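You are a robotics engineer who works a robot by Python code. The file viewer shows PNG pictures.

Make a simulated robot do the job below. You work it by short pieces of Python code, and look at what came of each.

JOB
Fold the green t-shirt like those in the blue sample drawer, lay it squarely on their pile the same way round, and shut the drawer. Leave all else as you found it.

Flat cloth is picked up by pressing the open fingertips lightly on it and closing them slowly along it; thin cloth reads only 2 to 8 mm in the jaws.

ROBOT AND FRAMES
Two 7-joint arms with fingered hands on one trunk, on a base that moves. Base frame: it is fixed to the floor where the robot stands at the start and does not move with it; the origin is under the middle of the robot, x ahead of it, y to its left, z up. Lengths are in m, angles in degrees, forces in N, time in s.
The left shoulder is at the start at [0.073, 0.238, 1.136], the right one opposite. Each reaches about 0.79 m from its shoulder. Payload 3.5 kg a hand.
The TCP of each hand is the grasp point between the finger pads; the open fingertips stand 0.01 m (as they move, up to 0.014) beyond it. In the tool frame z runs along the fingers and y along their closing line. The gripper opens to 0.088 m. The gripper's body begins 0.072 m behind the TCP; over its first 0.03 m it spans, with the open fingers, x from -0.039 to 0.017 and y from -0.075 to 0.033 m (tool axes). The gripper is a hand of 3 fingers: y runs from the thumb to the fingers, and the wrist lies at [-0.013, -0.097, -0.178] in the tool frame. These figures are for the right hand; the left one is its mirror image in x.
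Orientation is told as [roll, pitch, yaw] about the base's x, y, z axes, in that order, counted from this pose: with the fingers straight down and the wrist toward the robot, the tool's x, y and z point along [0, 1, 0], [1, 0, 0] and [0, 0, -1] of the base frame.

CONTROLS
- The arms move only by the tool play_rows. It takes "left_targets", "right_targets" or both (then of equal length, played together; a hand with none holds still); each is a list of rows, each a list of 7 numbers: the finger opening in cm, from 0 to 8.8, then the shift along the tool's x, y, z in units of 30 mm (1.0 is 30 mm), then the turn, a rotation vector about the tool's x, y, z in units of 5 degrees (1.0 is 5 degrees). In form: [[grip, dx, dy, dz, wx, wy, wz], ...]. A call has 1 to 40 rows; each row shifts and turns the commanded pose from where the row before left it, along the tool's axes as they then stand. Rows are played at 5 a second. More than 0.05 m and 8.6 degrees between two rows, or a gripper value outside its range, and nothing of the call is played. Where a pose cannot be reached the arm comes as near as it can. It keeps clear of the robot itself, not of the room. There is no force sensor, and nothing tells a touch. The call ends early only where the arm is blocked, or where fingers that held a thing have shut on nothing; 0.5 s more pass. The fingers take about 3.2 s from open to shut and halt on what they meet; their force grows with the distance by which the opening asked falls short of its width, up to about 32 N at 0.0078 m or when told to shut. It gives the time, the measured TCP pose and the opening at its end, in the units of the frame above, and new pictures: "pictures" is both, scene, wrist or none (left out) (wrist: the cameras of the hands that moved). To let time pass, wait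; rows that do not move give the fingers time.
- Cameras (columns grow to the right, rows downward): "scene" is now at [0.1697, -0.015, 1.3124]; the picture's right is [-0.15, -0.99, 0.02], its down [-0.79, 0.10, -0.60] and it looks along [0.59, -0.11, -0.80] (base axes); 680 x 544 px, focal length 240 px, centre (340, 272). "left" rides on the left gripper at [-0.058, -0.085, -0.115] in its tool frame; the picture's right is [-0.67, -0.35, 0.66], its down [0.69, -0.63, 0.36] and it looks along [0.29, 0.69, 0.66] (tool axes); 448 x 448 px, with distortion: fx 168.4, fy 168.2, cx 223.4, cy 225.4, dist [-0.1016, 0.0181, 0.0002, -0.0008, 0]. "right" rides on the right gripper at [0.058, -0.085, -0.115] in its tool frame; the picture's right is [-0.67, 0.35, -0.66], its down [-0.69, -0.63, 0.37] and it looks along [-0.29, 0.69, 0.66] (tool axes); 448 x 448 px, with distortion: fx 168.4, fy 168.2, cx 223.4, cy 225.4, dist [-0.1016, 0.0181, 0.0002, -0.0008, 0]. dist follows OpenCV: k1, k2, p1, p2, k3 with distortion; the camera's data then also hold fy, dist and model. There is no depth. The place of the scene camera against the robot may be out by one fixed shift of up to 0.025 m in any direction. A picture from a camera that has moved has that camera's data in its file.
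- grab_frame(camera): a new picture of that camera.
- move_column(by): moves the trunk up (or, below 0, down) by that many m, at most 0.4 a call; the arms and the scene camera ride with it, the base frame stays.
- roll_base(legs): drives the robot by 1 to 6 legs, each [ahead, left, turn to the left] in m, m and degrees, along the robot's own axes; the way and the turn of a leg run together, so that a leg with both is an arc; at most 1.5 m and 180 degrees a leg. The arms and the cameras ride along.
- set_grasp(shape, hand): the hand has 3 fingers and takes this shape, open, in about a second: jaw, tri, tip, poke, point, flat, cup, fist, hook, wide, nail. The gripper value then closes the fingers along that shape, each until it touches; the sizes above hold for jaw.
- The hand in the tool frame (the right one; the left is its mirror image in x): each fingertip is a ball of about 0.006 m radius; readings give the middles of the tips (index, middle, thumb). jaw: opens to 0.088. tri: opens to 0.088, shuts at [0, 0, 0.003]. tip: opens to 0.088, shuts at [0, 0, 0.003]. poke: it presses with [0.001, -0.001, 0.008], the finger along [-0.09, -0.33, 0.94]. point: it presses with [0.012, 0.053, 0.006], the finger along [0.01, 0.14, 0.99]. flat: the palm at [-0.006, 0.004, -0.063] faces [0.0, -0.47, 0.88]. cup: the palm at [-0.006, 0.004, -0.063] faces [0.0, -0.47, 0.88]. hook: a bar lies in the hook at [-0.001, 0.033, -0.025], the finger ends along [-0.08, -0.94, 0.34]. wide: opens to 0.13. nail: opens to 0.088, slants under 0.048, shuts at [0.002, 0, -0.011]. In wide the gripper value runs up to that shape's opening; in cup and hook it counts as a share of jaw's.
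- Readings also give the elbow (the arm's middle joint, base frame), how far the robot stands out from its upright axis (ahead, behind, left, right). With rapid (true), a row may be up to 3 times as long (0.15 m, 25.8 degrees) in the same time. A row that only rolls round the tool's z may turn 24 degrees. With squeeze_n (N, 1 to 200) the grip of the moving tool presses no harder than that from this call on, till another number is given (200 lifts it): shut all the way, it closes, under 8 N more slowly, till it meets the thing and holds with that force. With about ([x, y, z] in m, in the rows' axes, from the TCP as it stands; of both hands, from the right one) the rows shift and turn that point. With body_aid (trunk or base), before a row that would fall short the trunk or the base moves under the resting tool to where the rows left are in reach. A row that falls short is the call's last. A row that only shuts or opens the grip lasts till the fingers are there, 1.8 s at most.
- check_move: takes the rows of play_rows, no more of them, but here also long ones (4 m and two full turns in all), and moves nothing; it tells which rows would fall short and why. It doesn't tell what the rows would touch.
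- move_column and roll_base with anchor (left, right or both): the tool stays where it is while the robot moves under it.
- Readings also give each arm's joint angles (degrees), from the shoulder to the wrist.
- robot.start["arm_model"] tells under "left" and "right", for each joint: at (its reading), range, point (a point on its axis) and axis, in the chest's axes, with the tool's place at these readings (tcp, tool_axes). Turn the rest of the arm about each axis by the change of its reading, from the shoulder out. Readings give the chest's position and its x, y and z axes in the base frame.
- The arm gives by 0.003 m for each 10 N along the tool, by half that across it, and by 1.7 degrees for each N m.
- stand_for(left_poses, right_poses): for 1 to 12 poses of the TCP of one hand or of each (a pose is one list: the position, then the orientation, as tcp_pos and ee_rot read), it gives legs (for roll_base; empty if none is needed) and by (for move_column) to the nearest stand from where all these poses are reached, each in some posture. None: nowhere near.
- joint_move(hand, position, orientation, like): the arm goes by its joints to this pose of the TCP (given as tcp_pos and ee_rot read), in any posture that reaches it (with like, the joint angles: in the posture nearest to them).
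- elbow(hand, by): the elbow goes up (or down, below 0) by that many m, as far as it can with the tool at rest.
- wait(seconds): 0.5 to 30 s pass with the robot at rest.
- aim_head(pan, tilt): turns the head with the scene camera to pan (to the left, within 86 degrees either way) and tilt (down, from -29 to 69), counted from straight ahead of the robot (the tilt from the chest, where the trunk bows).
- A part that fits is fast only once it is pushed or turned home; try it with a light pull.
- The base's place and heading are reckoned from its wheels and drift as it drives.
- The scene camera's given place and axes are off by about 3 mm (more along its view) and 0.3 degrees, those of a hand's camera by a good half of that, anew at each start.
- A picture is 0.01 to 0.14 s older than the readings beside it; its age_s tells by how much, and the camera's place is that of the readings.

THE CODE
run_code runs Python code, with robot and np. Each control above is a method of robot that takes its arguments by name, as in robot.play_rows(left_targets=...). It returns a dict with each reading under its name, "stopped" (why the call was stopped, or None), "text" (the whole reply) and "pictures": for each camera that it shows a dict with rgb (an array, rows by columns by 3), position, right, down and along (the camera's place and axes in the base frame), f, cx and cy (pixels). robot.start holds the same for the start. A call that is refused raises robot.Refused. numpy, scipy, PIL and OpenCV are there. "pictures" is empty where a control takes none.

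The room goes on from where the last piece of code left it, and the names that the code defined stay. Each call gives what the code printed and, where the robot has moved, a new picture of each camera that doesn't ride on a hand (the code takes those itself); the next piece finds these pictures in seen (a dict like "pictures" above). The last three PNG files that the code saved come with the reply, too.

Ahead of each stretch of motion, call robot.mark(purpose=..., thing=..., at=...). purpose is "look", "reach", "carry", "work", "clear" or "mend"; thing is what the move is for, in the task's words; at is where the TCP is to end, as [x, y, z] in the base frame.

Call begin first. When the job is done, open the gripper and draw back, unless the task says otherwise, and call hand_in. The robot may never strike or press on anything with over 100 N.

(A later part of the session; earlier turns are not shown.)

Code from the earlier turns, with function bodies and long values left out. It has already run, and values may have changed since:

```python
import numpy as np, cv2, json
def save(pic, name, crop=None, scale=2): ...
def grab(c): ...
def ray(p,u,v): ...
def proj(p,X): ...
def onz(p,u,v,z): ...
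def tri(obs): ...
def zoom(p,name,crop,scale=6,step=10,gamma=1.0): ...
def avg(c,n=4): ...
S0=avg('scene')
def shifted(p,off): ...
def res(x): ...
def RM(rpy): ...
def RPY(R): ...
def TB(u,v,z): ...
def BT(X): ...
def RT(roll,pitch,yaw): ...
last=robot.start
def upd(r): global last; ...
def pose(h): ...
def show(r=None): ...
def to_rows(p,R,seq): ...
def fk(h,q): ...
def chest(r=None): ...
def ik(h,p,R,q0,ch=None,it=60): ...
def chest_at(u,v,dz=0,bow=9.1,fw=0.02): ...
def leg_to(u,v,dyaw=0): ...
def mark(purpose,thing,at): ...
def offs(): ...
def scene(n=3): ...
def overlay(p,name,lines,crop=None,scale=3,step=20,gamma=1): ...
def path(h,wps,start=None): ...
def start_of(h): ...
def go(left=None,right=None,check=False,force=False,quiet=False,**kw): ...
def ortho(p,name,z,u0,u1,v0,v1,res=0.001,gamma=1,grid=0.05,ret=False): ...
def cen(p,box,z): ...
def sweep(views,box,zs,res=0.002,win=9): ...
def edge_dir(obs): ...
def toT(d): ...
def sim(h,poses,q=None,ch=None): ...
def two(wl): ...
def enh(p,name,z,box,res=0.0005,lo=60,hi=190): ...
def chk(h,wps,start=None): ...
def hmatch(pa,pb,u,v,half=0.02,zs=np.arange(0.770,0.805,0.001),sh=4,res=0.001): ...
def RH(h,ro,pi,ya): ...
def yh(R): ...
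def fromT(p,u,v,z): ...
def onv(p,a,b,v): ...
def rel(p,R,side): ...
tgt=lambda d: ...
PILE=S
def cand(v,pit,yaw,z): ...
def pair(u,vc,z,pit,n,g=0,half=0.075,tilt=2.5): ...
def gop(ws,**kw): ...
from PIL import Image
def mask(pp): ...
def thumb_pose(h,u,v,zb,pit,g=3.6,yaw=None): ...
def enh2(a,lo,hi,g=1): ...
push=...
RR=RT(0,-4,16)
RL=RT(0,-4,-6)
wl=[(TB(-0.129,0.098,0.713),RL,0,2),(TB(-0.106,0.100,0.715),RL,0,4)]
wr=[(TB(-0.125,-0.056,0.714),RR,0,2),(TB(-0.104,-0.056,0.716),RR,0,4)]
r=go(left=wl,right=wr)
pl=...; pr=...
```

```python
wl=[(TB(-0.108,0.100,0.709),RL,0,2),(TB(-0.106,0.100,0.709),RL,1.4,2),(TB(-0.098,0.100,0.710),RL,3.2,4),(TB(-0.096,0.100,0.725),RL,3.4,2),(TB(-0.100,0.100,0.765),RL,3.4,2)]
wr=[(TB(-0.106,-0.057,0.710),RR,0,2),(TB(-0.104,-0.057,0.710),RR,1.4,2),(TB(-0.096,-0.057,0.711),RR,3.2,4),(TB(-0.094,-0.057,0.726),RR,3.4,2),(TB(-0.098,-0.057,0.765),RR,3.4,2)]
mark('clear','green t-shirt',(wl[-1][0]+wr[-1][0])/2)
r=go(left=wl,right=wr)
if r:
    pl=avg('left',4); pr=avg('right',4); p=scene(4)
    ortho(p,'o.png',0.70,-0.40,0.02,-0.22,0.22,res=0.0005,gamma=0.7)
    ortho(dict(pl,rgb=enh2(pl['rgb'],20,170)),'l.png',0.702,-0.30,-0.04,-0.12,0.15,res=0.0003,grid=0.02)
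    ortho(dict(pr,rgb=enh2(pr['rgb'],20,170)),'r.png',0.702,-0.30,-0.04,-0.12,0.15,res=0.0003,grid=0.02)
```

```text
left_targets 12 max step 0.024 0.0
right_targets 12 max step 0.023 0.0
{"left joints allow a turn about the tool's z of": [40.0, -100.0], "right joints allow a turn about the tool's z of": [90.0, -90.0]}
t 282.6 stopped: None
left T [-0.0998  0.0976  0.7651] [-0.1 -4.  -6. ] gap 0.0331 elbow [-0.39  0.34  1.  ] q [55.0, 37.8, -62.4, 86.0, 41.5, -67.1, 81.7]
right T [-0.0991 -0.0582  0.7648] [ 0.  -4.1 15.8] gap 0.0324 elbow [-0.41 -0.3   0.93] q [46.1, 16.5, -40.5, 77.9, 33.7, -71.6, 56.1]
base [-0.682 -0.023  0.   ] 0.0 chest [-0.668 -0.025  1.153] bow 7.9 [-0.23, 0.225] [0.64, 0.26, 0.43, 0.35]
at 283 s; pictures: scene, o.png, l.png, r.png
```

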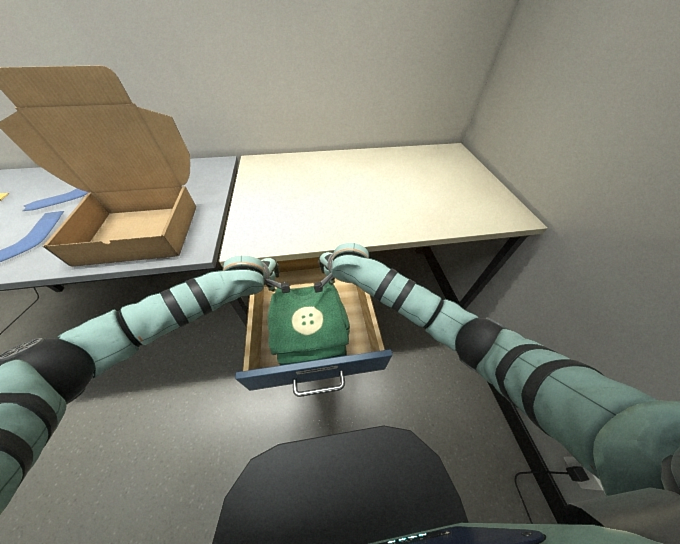

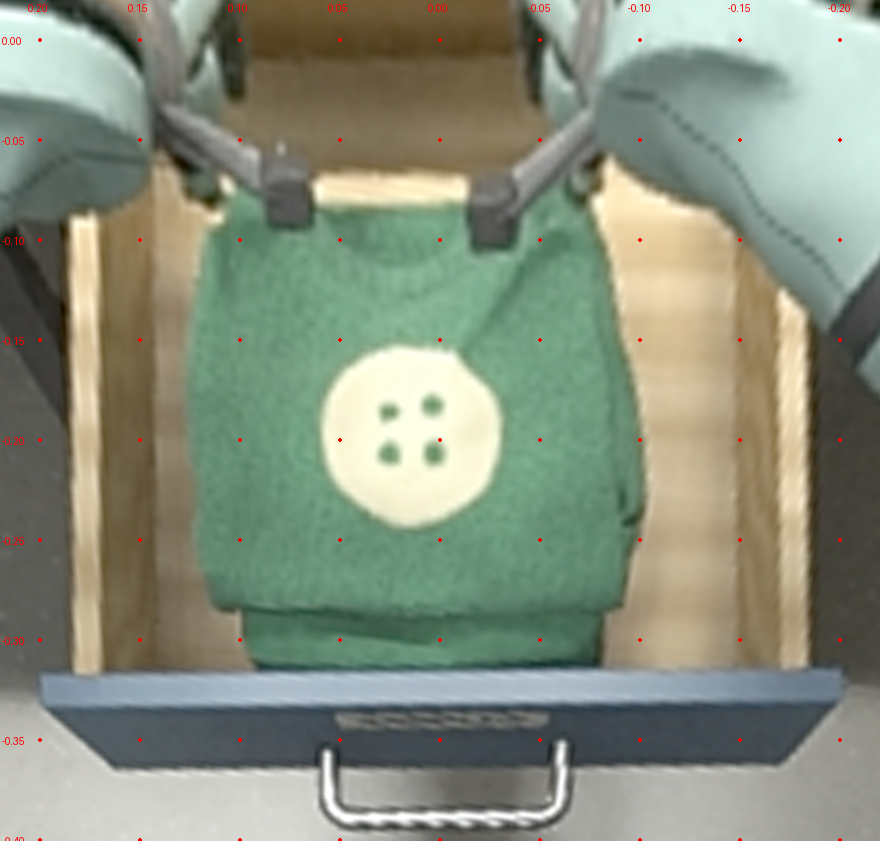

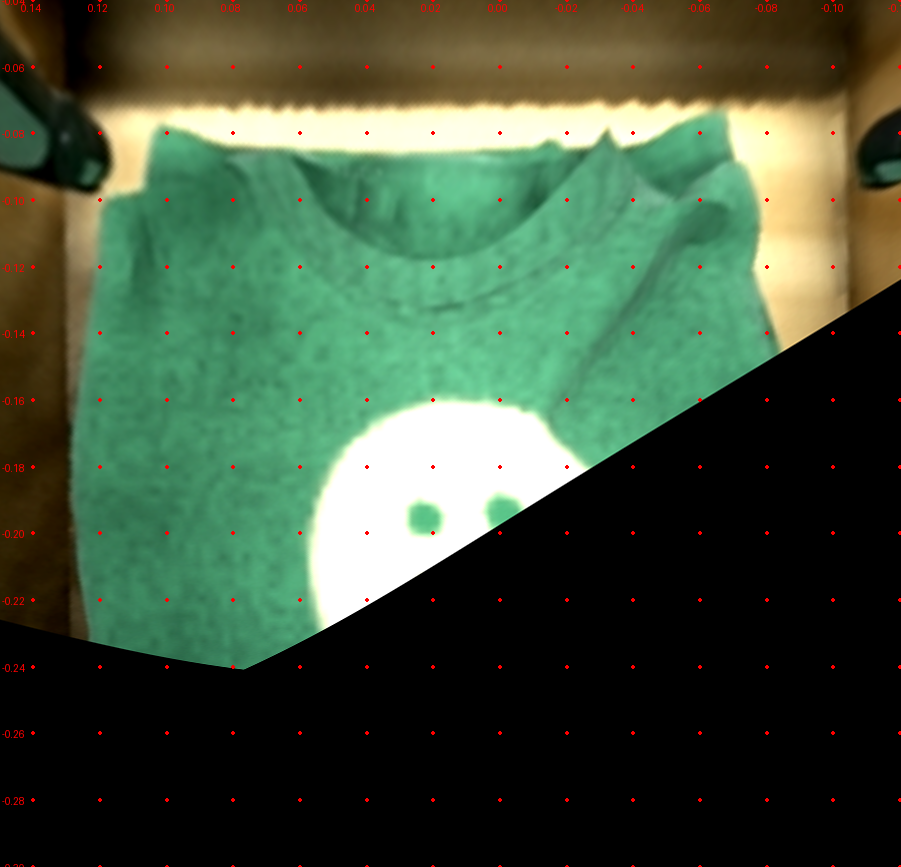

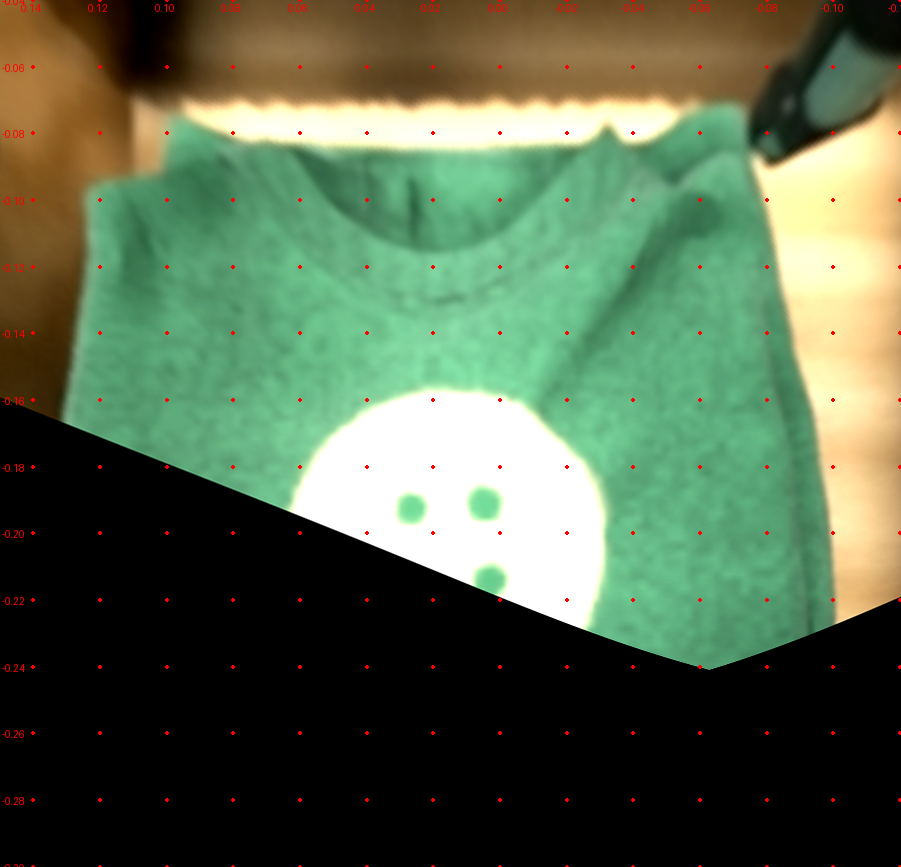

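```python
wl=[(TB(-0.17,0.100,0.795),RT(0,-7,-12),2.6,3),(TB(-0.31,0.108,0.803),RT(0,-16,-24),1.2,4),(TB(-0.378,0.118,0.786),RT(0,-26,-31),0.6,3),(TB(-0.386,0.116,0.73),RT(0,-32,-33),0.4,2),(TB(-0.381,0.114,0.685),RT(0,-33,-33),0.4,3)]
wr=[(TB(-0.14,-0.09,0.80),RT(0,-4,16),3.8,3),(TB(-0.27,-0.23,0.825),RT(0,-5,18),5.2,7),(TB(-0.32,-0.28,0.825),RT(0,-5,18),6.0,5)]
mark('reach','blue sample drawer',wl[-1][0])
r=go(left=wl,right=wr)
if r:
    pl=avg('left',3); pr=avg('right',6); p=scene(8)
    a,us,vs=ortho(p,'',0.70,-0.33,-0.04,-0.13,0.15,res=0.0004,ret=True)
    b,_,_=ortho(PILE,'',0.678,-0.33,-0.04,-0.13,0.15,res=0.0004,ret=True)
    Image.fromarray(np.hstack([enh2(a,30,180),enh2(b,30,200)])).save('cmp.png')
    zoom(dict(pr,rgb=enh2(pr['rgb'],10,190,0.9)),'r.png',(20,40,250,240),scale=5,step=20)
    print(np.array(last['left_fingertips']).round(4).tolist())
    push=[(w[0],w[1],0.4,w[3]) for w in push]
    go(left=push,check=True)
```

```text
left_targets 15 max step 0.038 4.1
right_targets 15 max step 0.031 0.3
{"left joints allow a turn about the tool's z of": [250.0, -110.0], "right joints allow a turn about the tool's z of": [100.0, -290.0]}
t 286.2 stopped: None
left T [-0.3813  0.1111  0.6858] [  0.3 -32.6 -32.9] gap 0.005 elbow [-0.62  0.44  0.94] q [6.9, 52.8, -68.3, 111.5, -66.4, -40.0, 120.5]
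right T [-0.321  -0.2811  0.8258] [ 0.2 -4.8 17.7] gap 0.0601 elbow [-0.64 -0.52  0.99] q [-2.5, 60.1, -16.4, 137.9, 47.4, -69.5, 54.1]
base [-0.682 -0.023  0.   ] 0.0 chest [-0.67  -0.025  1.152] bow 7.8 [-0.23, 0.225] [0.42, 0.26, 0.53, 0.58]
[[-0.0047, 0.0079, 0.0046], [0.0087, 0.0079, 0.0035], [-0.0004, -0.0075, 0.0014]]
left_targets 22 max step 0.022 1.1
every row is in reach
left fingertips at the last pose, as now bent (base frame): [[0.729, 0.123, 0.686], [0.735, 0.136, 0.687], [0.719, 0.135, 0.679]]
at 286 s; pictures: scene, cmp.png, r.png
```

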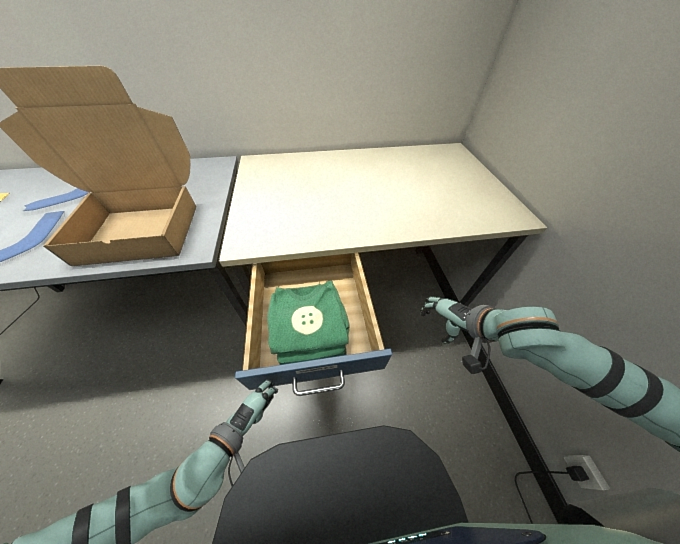

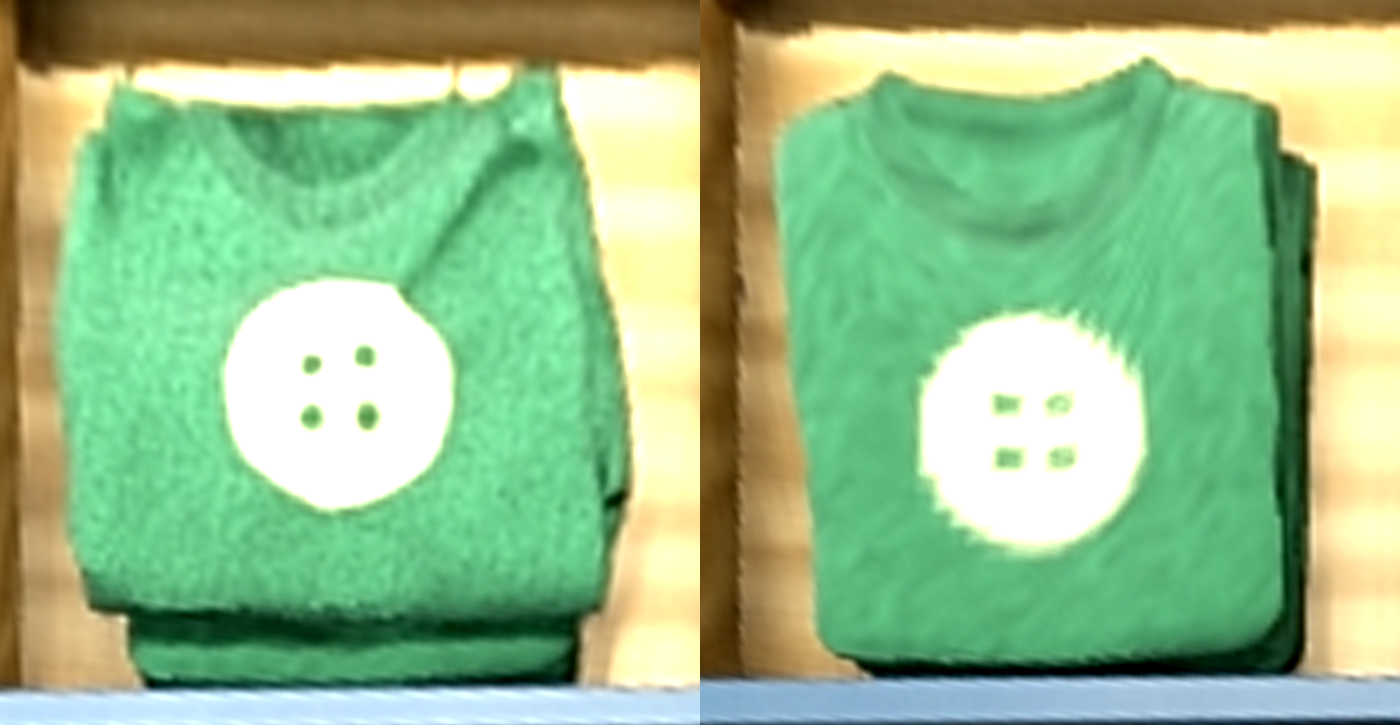

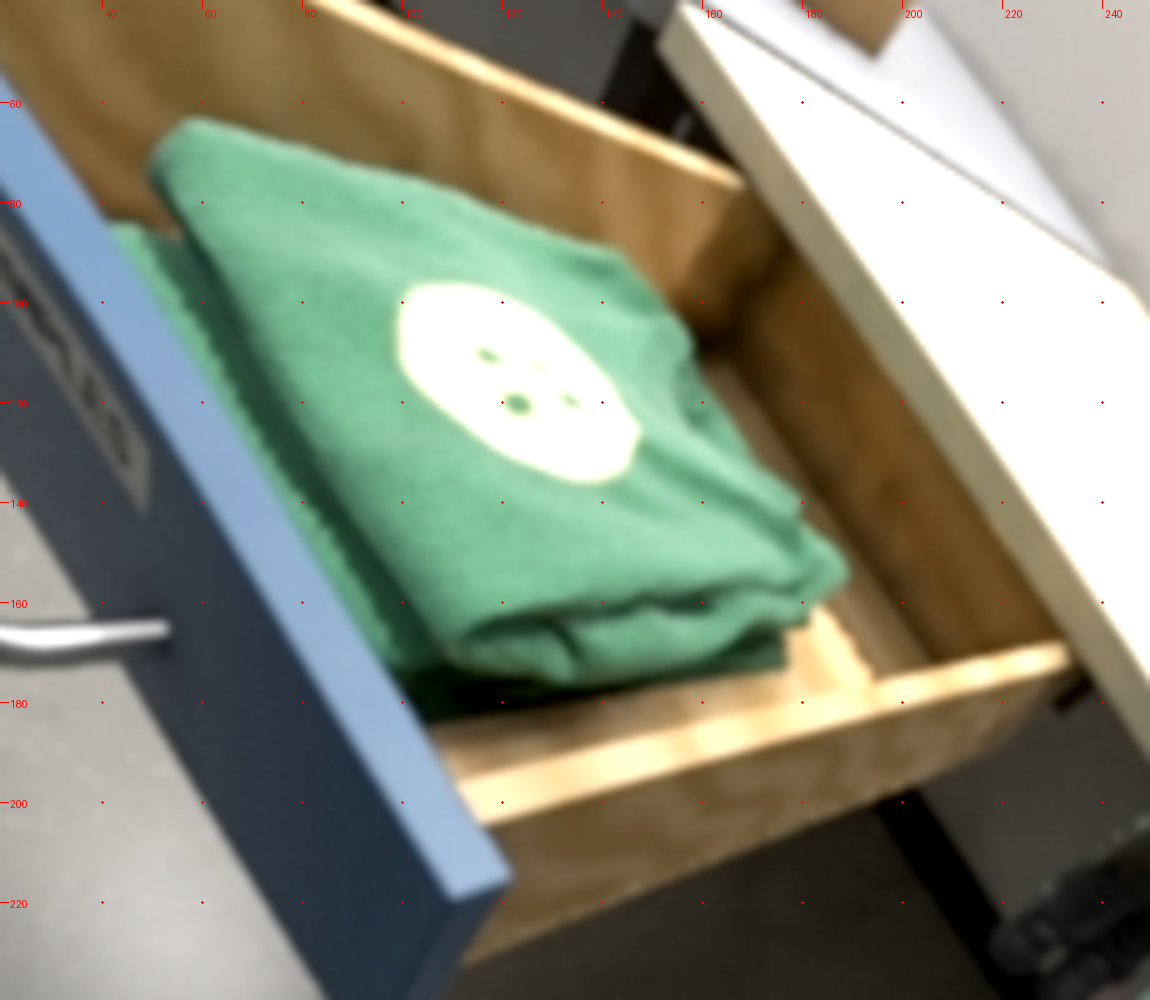

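```python
push1=[(TB(-0.366,0.114,0.685),RT(0,-33,-33),0.4,2),(TB(-0.345,0.114,0.685),RT(0,-33,-32),0.4,2),(TB(-0.2,0.112,0.685),RT(0,-33,-27),0.4,7),(TB(-0.08,0.110,0.685),RT(0,-33,-20),0.4,6),(TB(-0.05,0.110,0.685),RT(0,-33,-18),0.4,3)]
mark('work','blue sample drawer',TB(-0.02,0.110,0.685))
r=go(left=push1)
if r:
    pl=avg('left',4); pr=avg('right',4); p=scene(6)
    zoom(p,'s.png',(215,225,395,325),scale=6,step=10,gamma=0.7)
    Image.fromarray(np.hstack([enh2(pl['rgb'],0,200,0.7),pr['rgb']])).resize((1792,896),Image.BICUBIC).save('w.png')
    print(np.array(last['left_fingertips']).round(4).tolist())
```

```text
left_targets 20 max step 0.023 1.2
{"left joints allow a turn about the tool's z of": [10.0, -120.0]}
t 290.5 stopped: None
left T [-0.0541  0.1073  0.6849] [ -0.2 -33.3 -17.9] gap 0.0047 elbow [-0.43  0.3   0.93] q [42.4, 26.1, -57.5, 55.5, -57.9, -20.4, 125.1]
right T [-0.3212 -0.2809  0.8253] [ 0.2 -5.  18. ] gap 0.0601 elbow [-0.64 -0.52  0.99] q [-2.5, 59.9, -16.7, 137.5, 47.0, -68.8, 53.4]
base [-0.682 -0.023  0.   ] 0.0 chest [-0.672 -0.026  1.154] bow 7.7 [-0.23, 0.225] [0.66, 0.26, 0.4, 0.58]
[[-0.0047, 0.0079, 0.0046], [0.0087, 0.0067, 0.0029], [-0.0004, -0.0075, 0.0014]]
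at 291 s; pictures: scene, s.png, w.png
```

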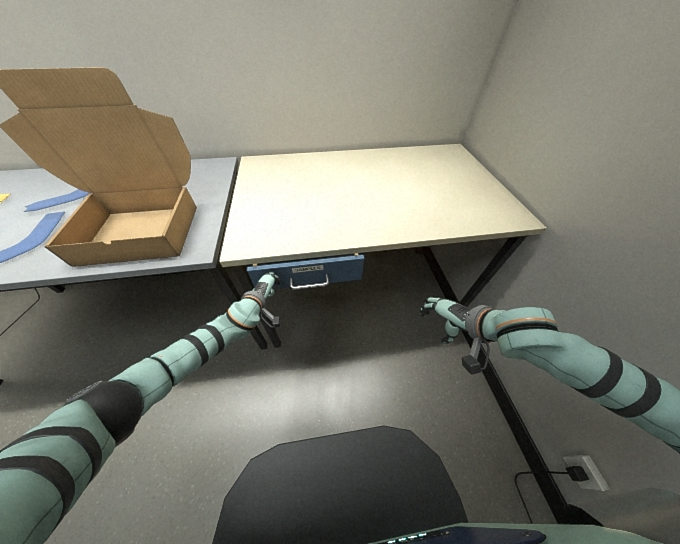

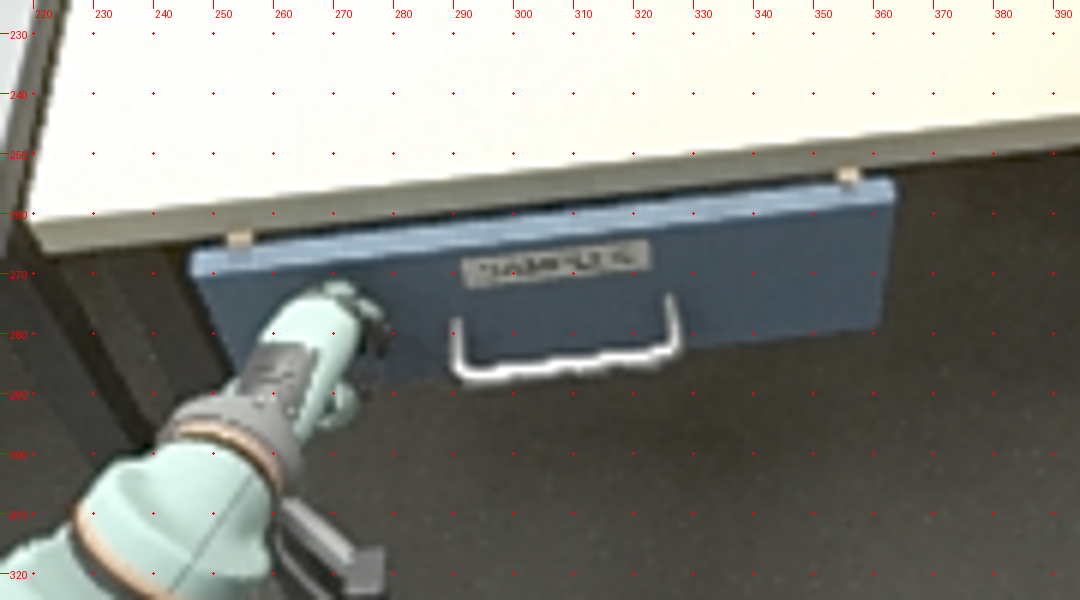

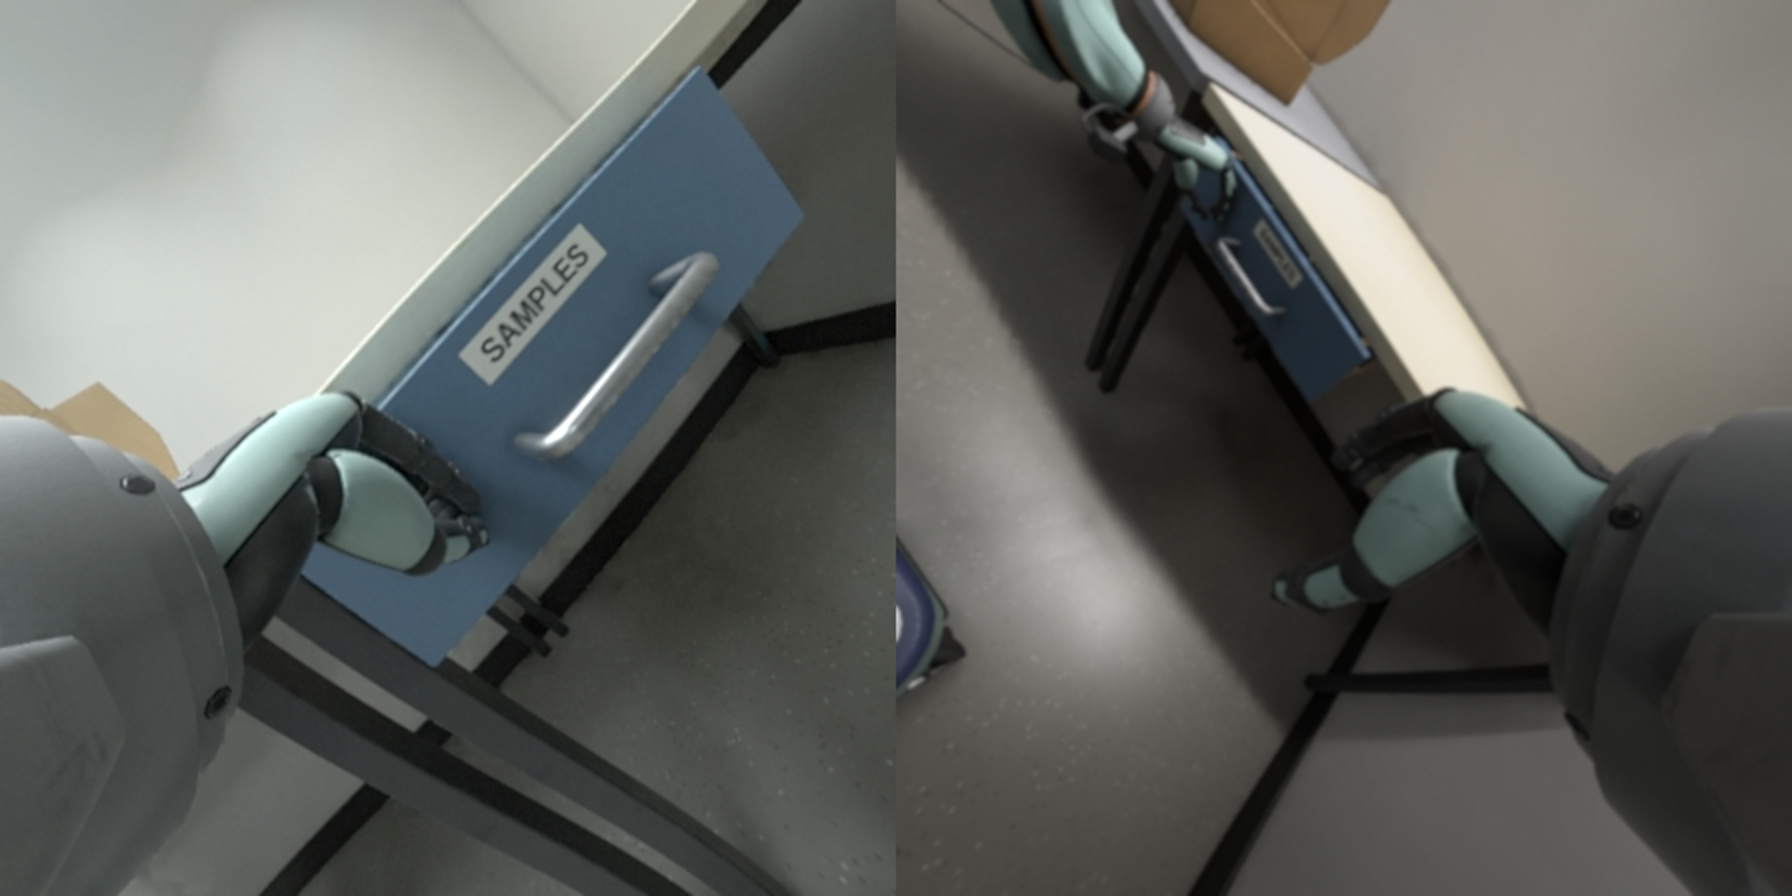

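```python
X,e=tri([(p,363.7,258),(pl,349,33.8),(pr,235,180)]);print('face top R',BT(X).round(4),e)
X,e=tri([(p,361,279),(pl,402,107),(pr,212,199.5)]);print('face bottom R',BT(X).round(4),e)
print('scene: face top edge',BT(onz(p,305,264,0.749)).round(4),'bar',BT(onz(p,309,285,0.68)).round(4),'table top edge',BT(onz(p,305,253.3,0.777)).round(4))
ortho(S0,'a.png',0.68,-0.14,0.12,-0.22,0.22,res=0.0005,gamma=0.7,grid=0.02)
ortho(p,'b.png',0.68,-0.14,0.12,-0.22,0.22,res=0.0005,gamma=0.7,grid=0.02)
```

```text
face top R [-0.0236 -0.1876  0.7441] [0.0019, 0.0009, 0.0018]
face bottom R [-0.0223 -0.1884  0.6346] [0.0049, 0.0063, 0.0108]
scene: face top edge [-0.0289  0.006   0.749 ] bar [-0.0622  0.0012  0.68  ] table top edge [-0.0091  0.0022  0.777 ]
at 291 s; pictures: a.png, b.png
```

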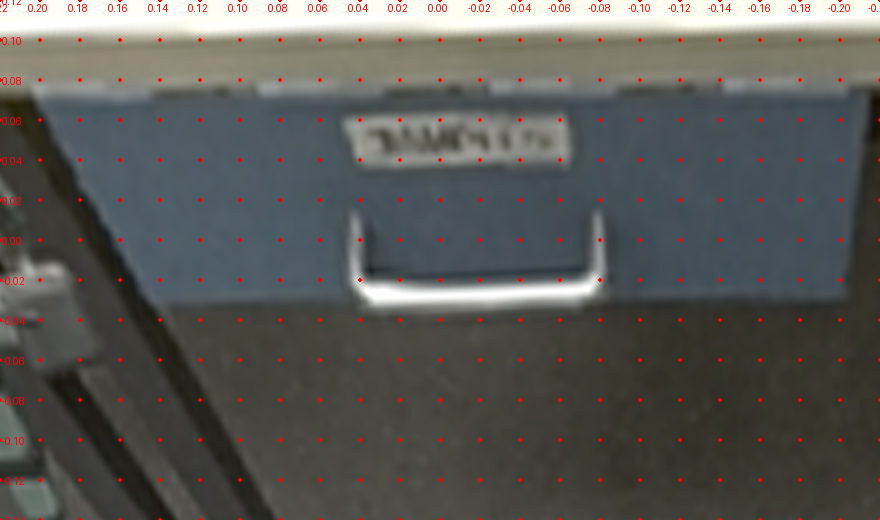

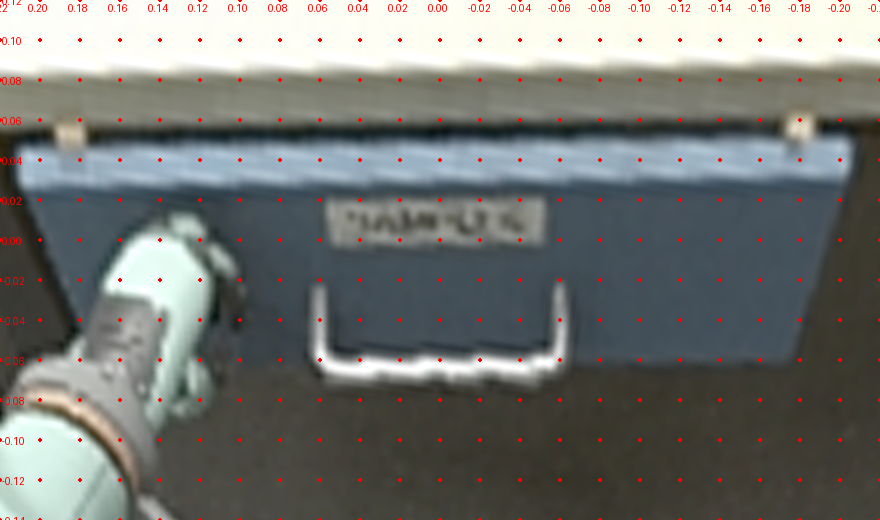

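```python
r=go(left=[(TB(-0.034,0.110,0.685),RT(0,-33,-18),0.4,2),(TB(-0.0235,0.110,0.685),RT(0,-33,-18),0.4,4)])
if r:
    pl=avg('left',4); pr=avg('right',4); p=scene(6)
    ortho(p,'b.png',0.68,-0.14,0.12,-0.22,0.22,res=0.0005,gamma=0.7,grid=0.02)
    Image.fromarray(np.hstack([enh2(pl['rgb'],0,200,0.7),pr['rgb']])).resize((1792,896),Image.BICUBIC).save('w.png')
    print(np.array(last['left_fingertips']).round(4).tolist())
```

```text
left_targets 6 max step 0.009 0.0
{"left joints allow a turn about the tool's z of": [0.0, -90.0]}
t 292.0 stopped: None
left T [-0.0293  0.1077  0.685 ] [  0.1 -33.7 -18. ] gap 0.0047 elbow [-0.42  0.27  0.94] q [46.3, 21.7, -56.2, 44.1, -76.5, -16.7, 141.8]
right T [-0.3224 -0.2809  0.8259] [ 0.1 -5.1 18. ] gap 0.0601 elbow [-0.64 -0.52  0.99] q [-2.5, 59.9, -16.7, 137.5, 47.0, -68.8, 53.4]
base [-0.682 -0.023  0.   ] 0.0 chest [-0.673 -0.026  1.154] bow 7.6 [-0.23, 0.225] [0.68, 0.26, 0.37, 0.58]
[[-0.0047, 0.0079, 0.0046], [0.0087, 0.0067, 0.0029], [-0.0004, -0.0075, 0.0014]]
at 292 s; pictures: scene, b.png, w.png
```

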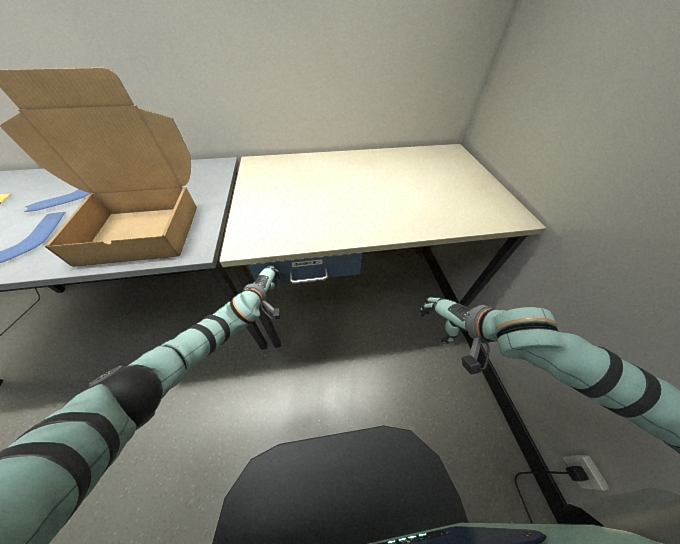

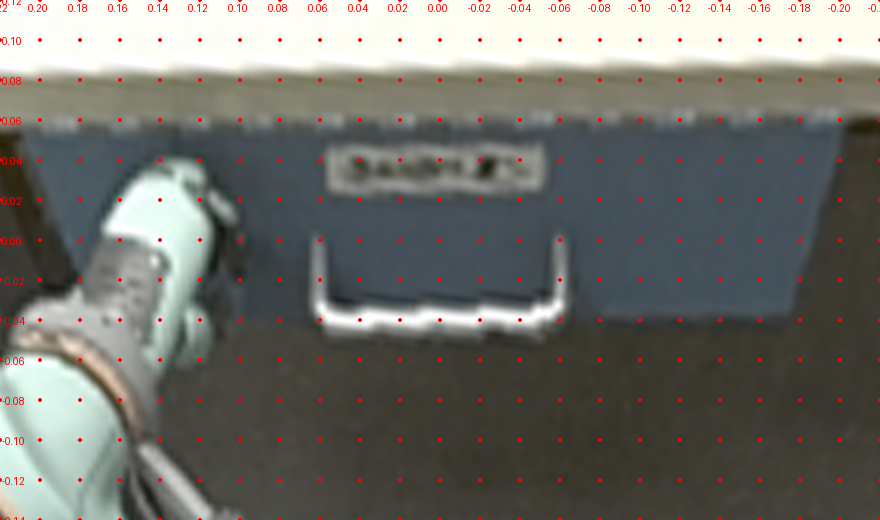

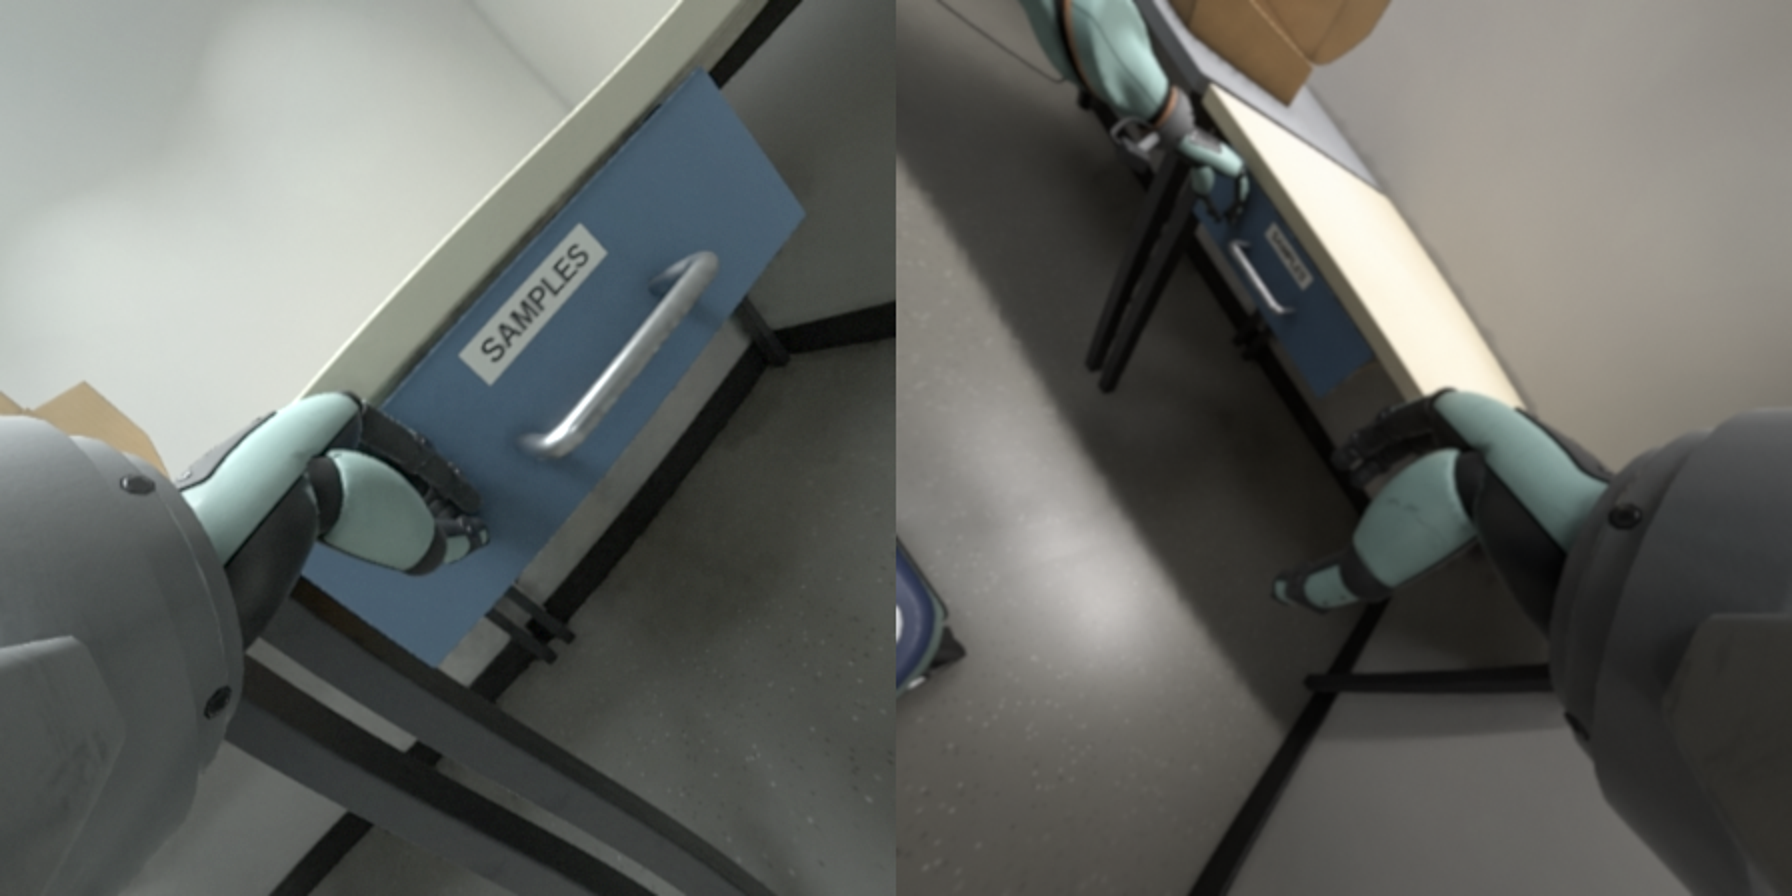

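```python
wl=[(TB(-0.07,0.112,0.688),RT(0,-31,-18),0.6,2),(TB(-0.18,0.16,0.745),RT(0,-18,-18),3.0,5),(TB(-0.30,0.225,0.815),RT(0,-6,-18),6.0,7)]
mark('clear','blue sample drawer',wl[-1][0])
r=go(left=wl)
if r:
    pl=avg('left',4); pr=avg('right',4); p=scene(6)
    ortho(p,'b.png',0.68,-0.14,0.12,-0.22,0.22,res=0.0005,gamma=0.7,grid=0.02)
    Image.fromarray(np.hstack([enh2(pl['rgb'],0,220,0.8),pr['rgb']])).resize((1792,896),Image.BICUBIC).save('w.png')
    Image.fromarray(np.hstack([S0['rgb'],p['rgb']])).save('cmp.png')
```

```text
left_targets 14 max step 0.029 2.6
{"left joints allow a turn about the tool's z of": [40.0, -70.0]}
t 295.2 stopped: None
left T [-0.3     0.2219  0.8158] [ -0.   -5.9 -17.7] gap 0.0634 elbow [-0.52  0.5   1.12] q [43.1, 83.6, -73.8, 135.7, 23.3, -54.1, 94.7]
right T [-0.3208 -0.2808  0.8258] [ 0.2 -4.9 18. ] gap 0.0601 elbow [-0.64 -0.52  0.99] q [-2.6, 60.2, -16.3, 137.9, 47.3, -69.0, 53.6]
base [-0.682 -0.022  0.   ] 0.0 chest [-0.67  -0.025  1.152] bow 7.8 [-0.23, 0.225] [0.44, 0.26, 0.59, 0.58]
at 295 s; pictures: scene, b.png, w.png, cmp.png
```

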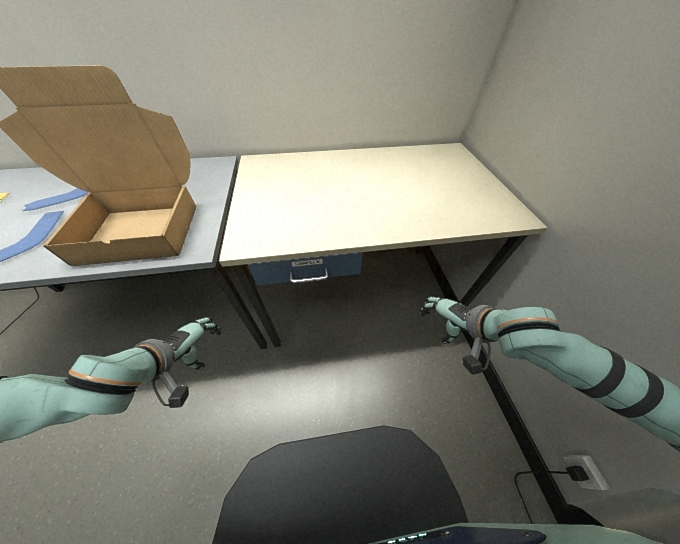

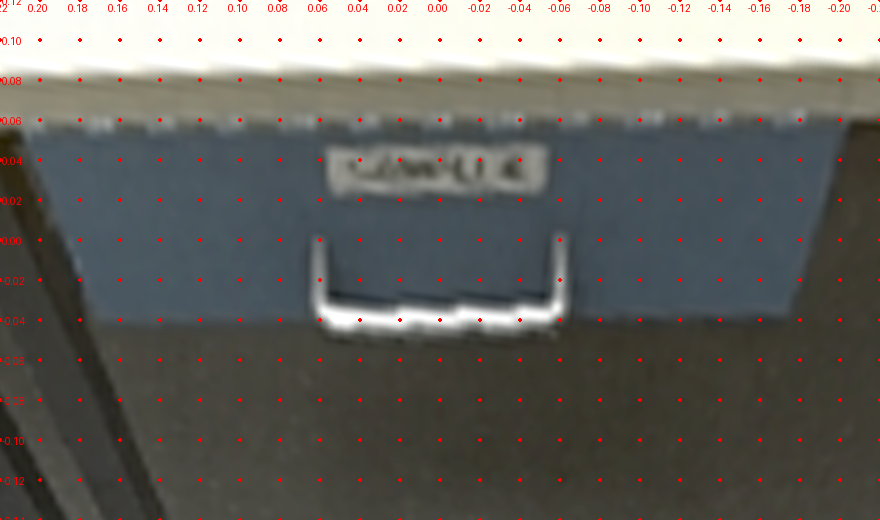

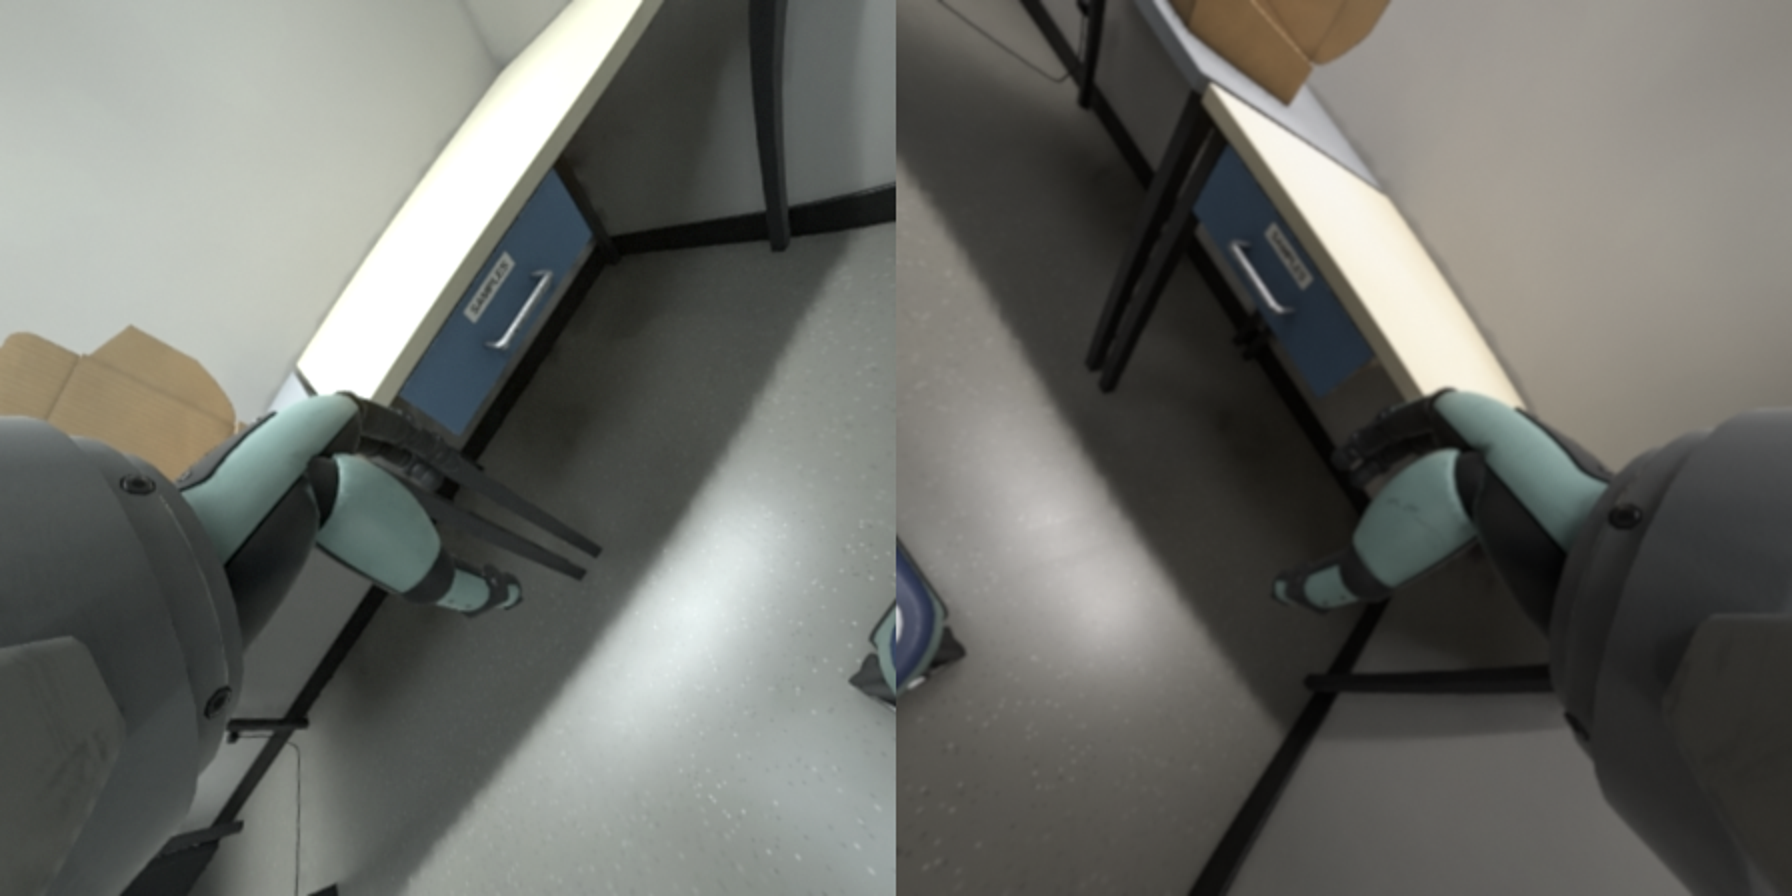

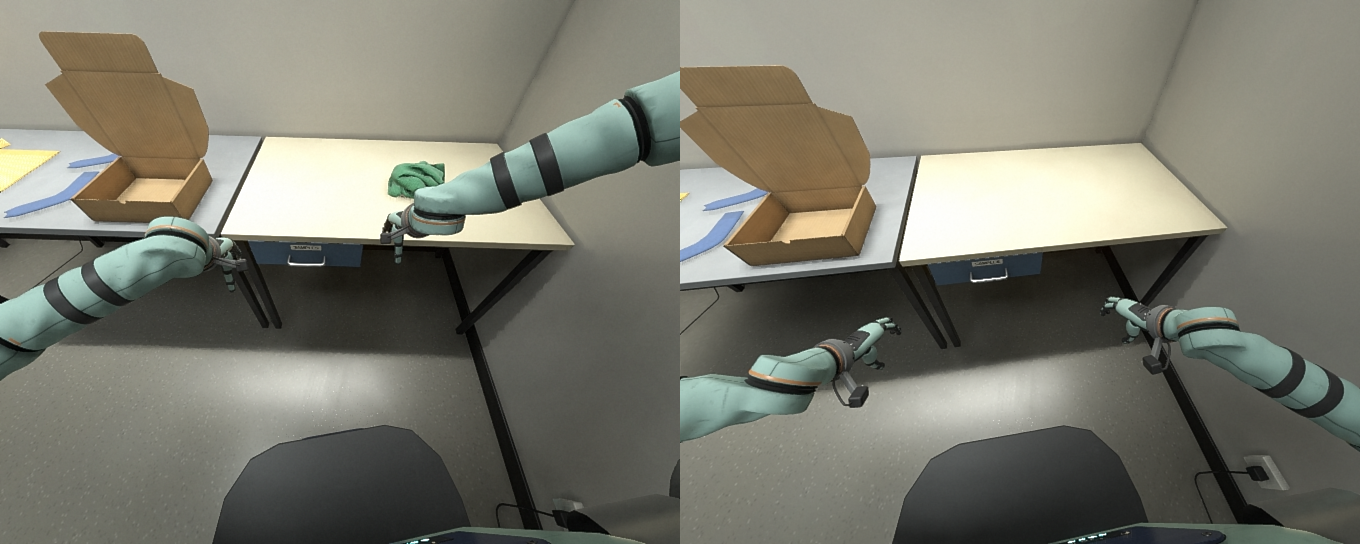

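Request:
hand_in()

```text
Handed in.
```

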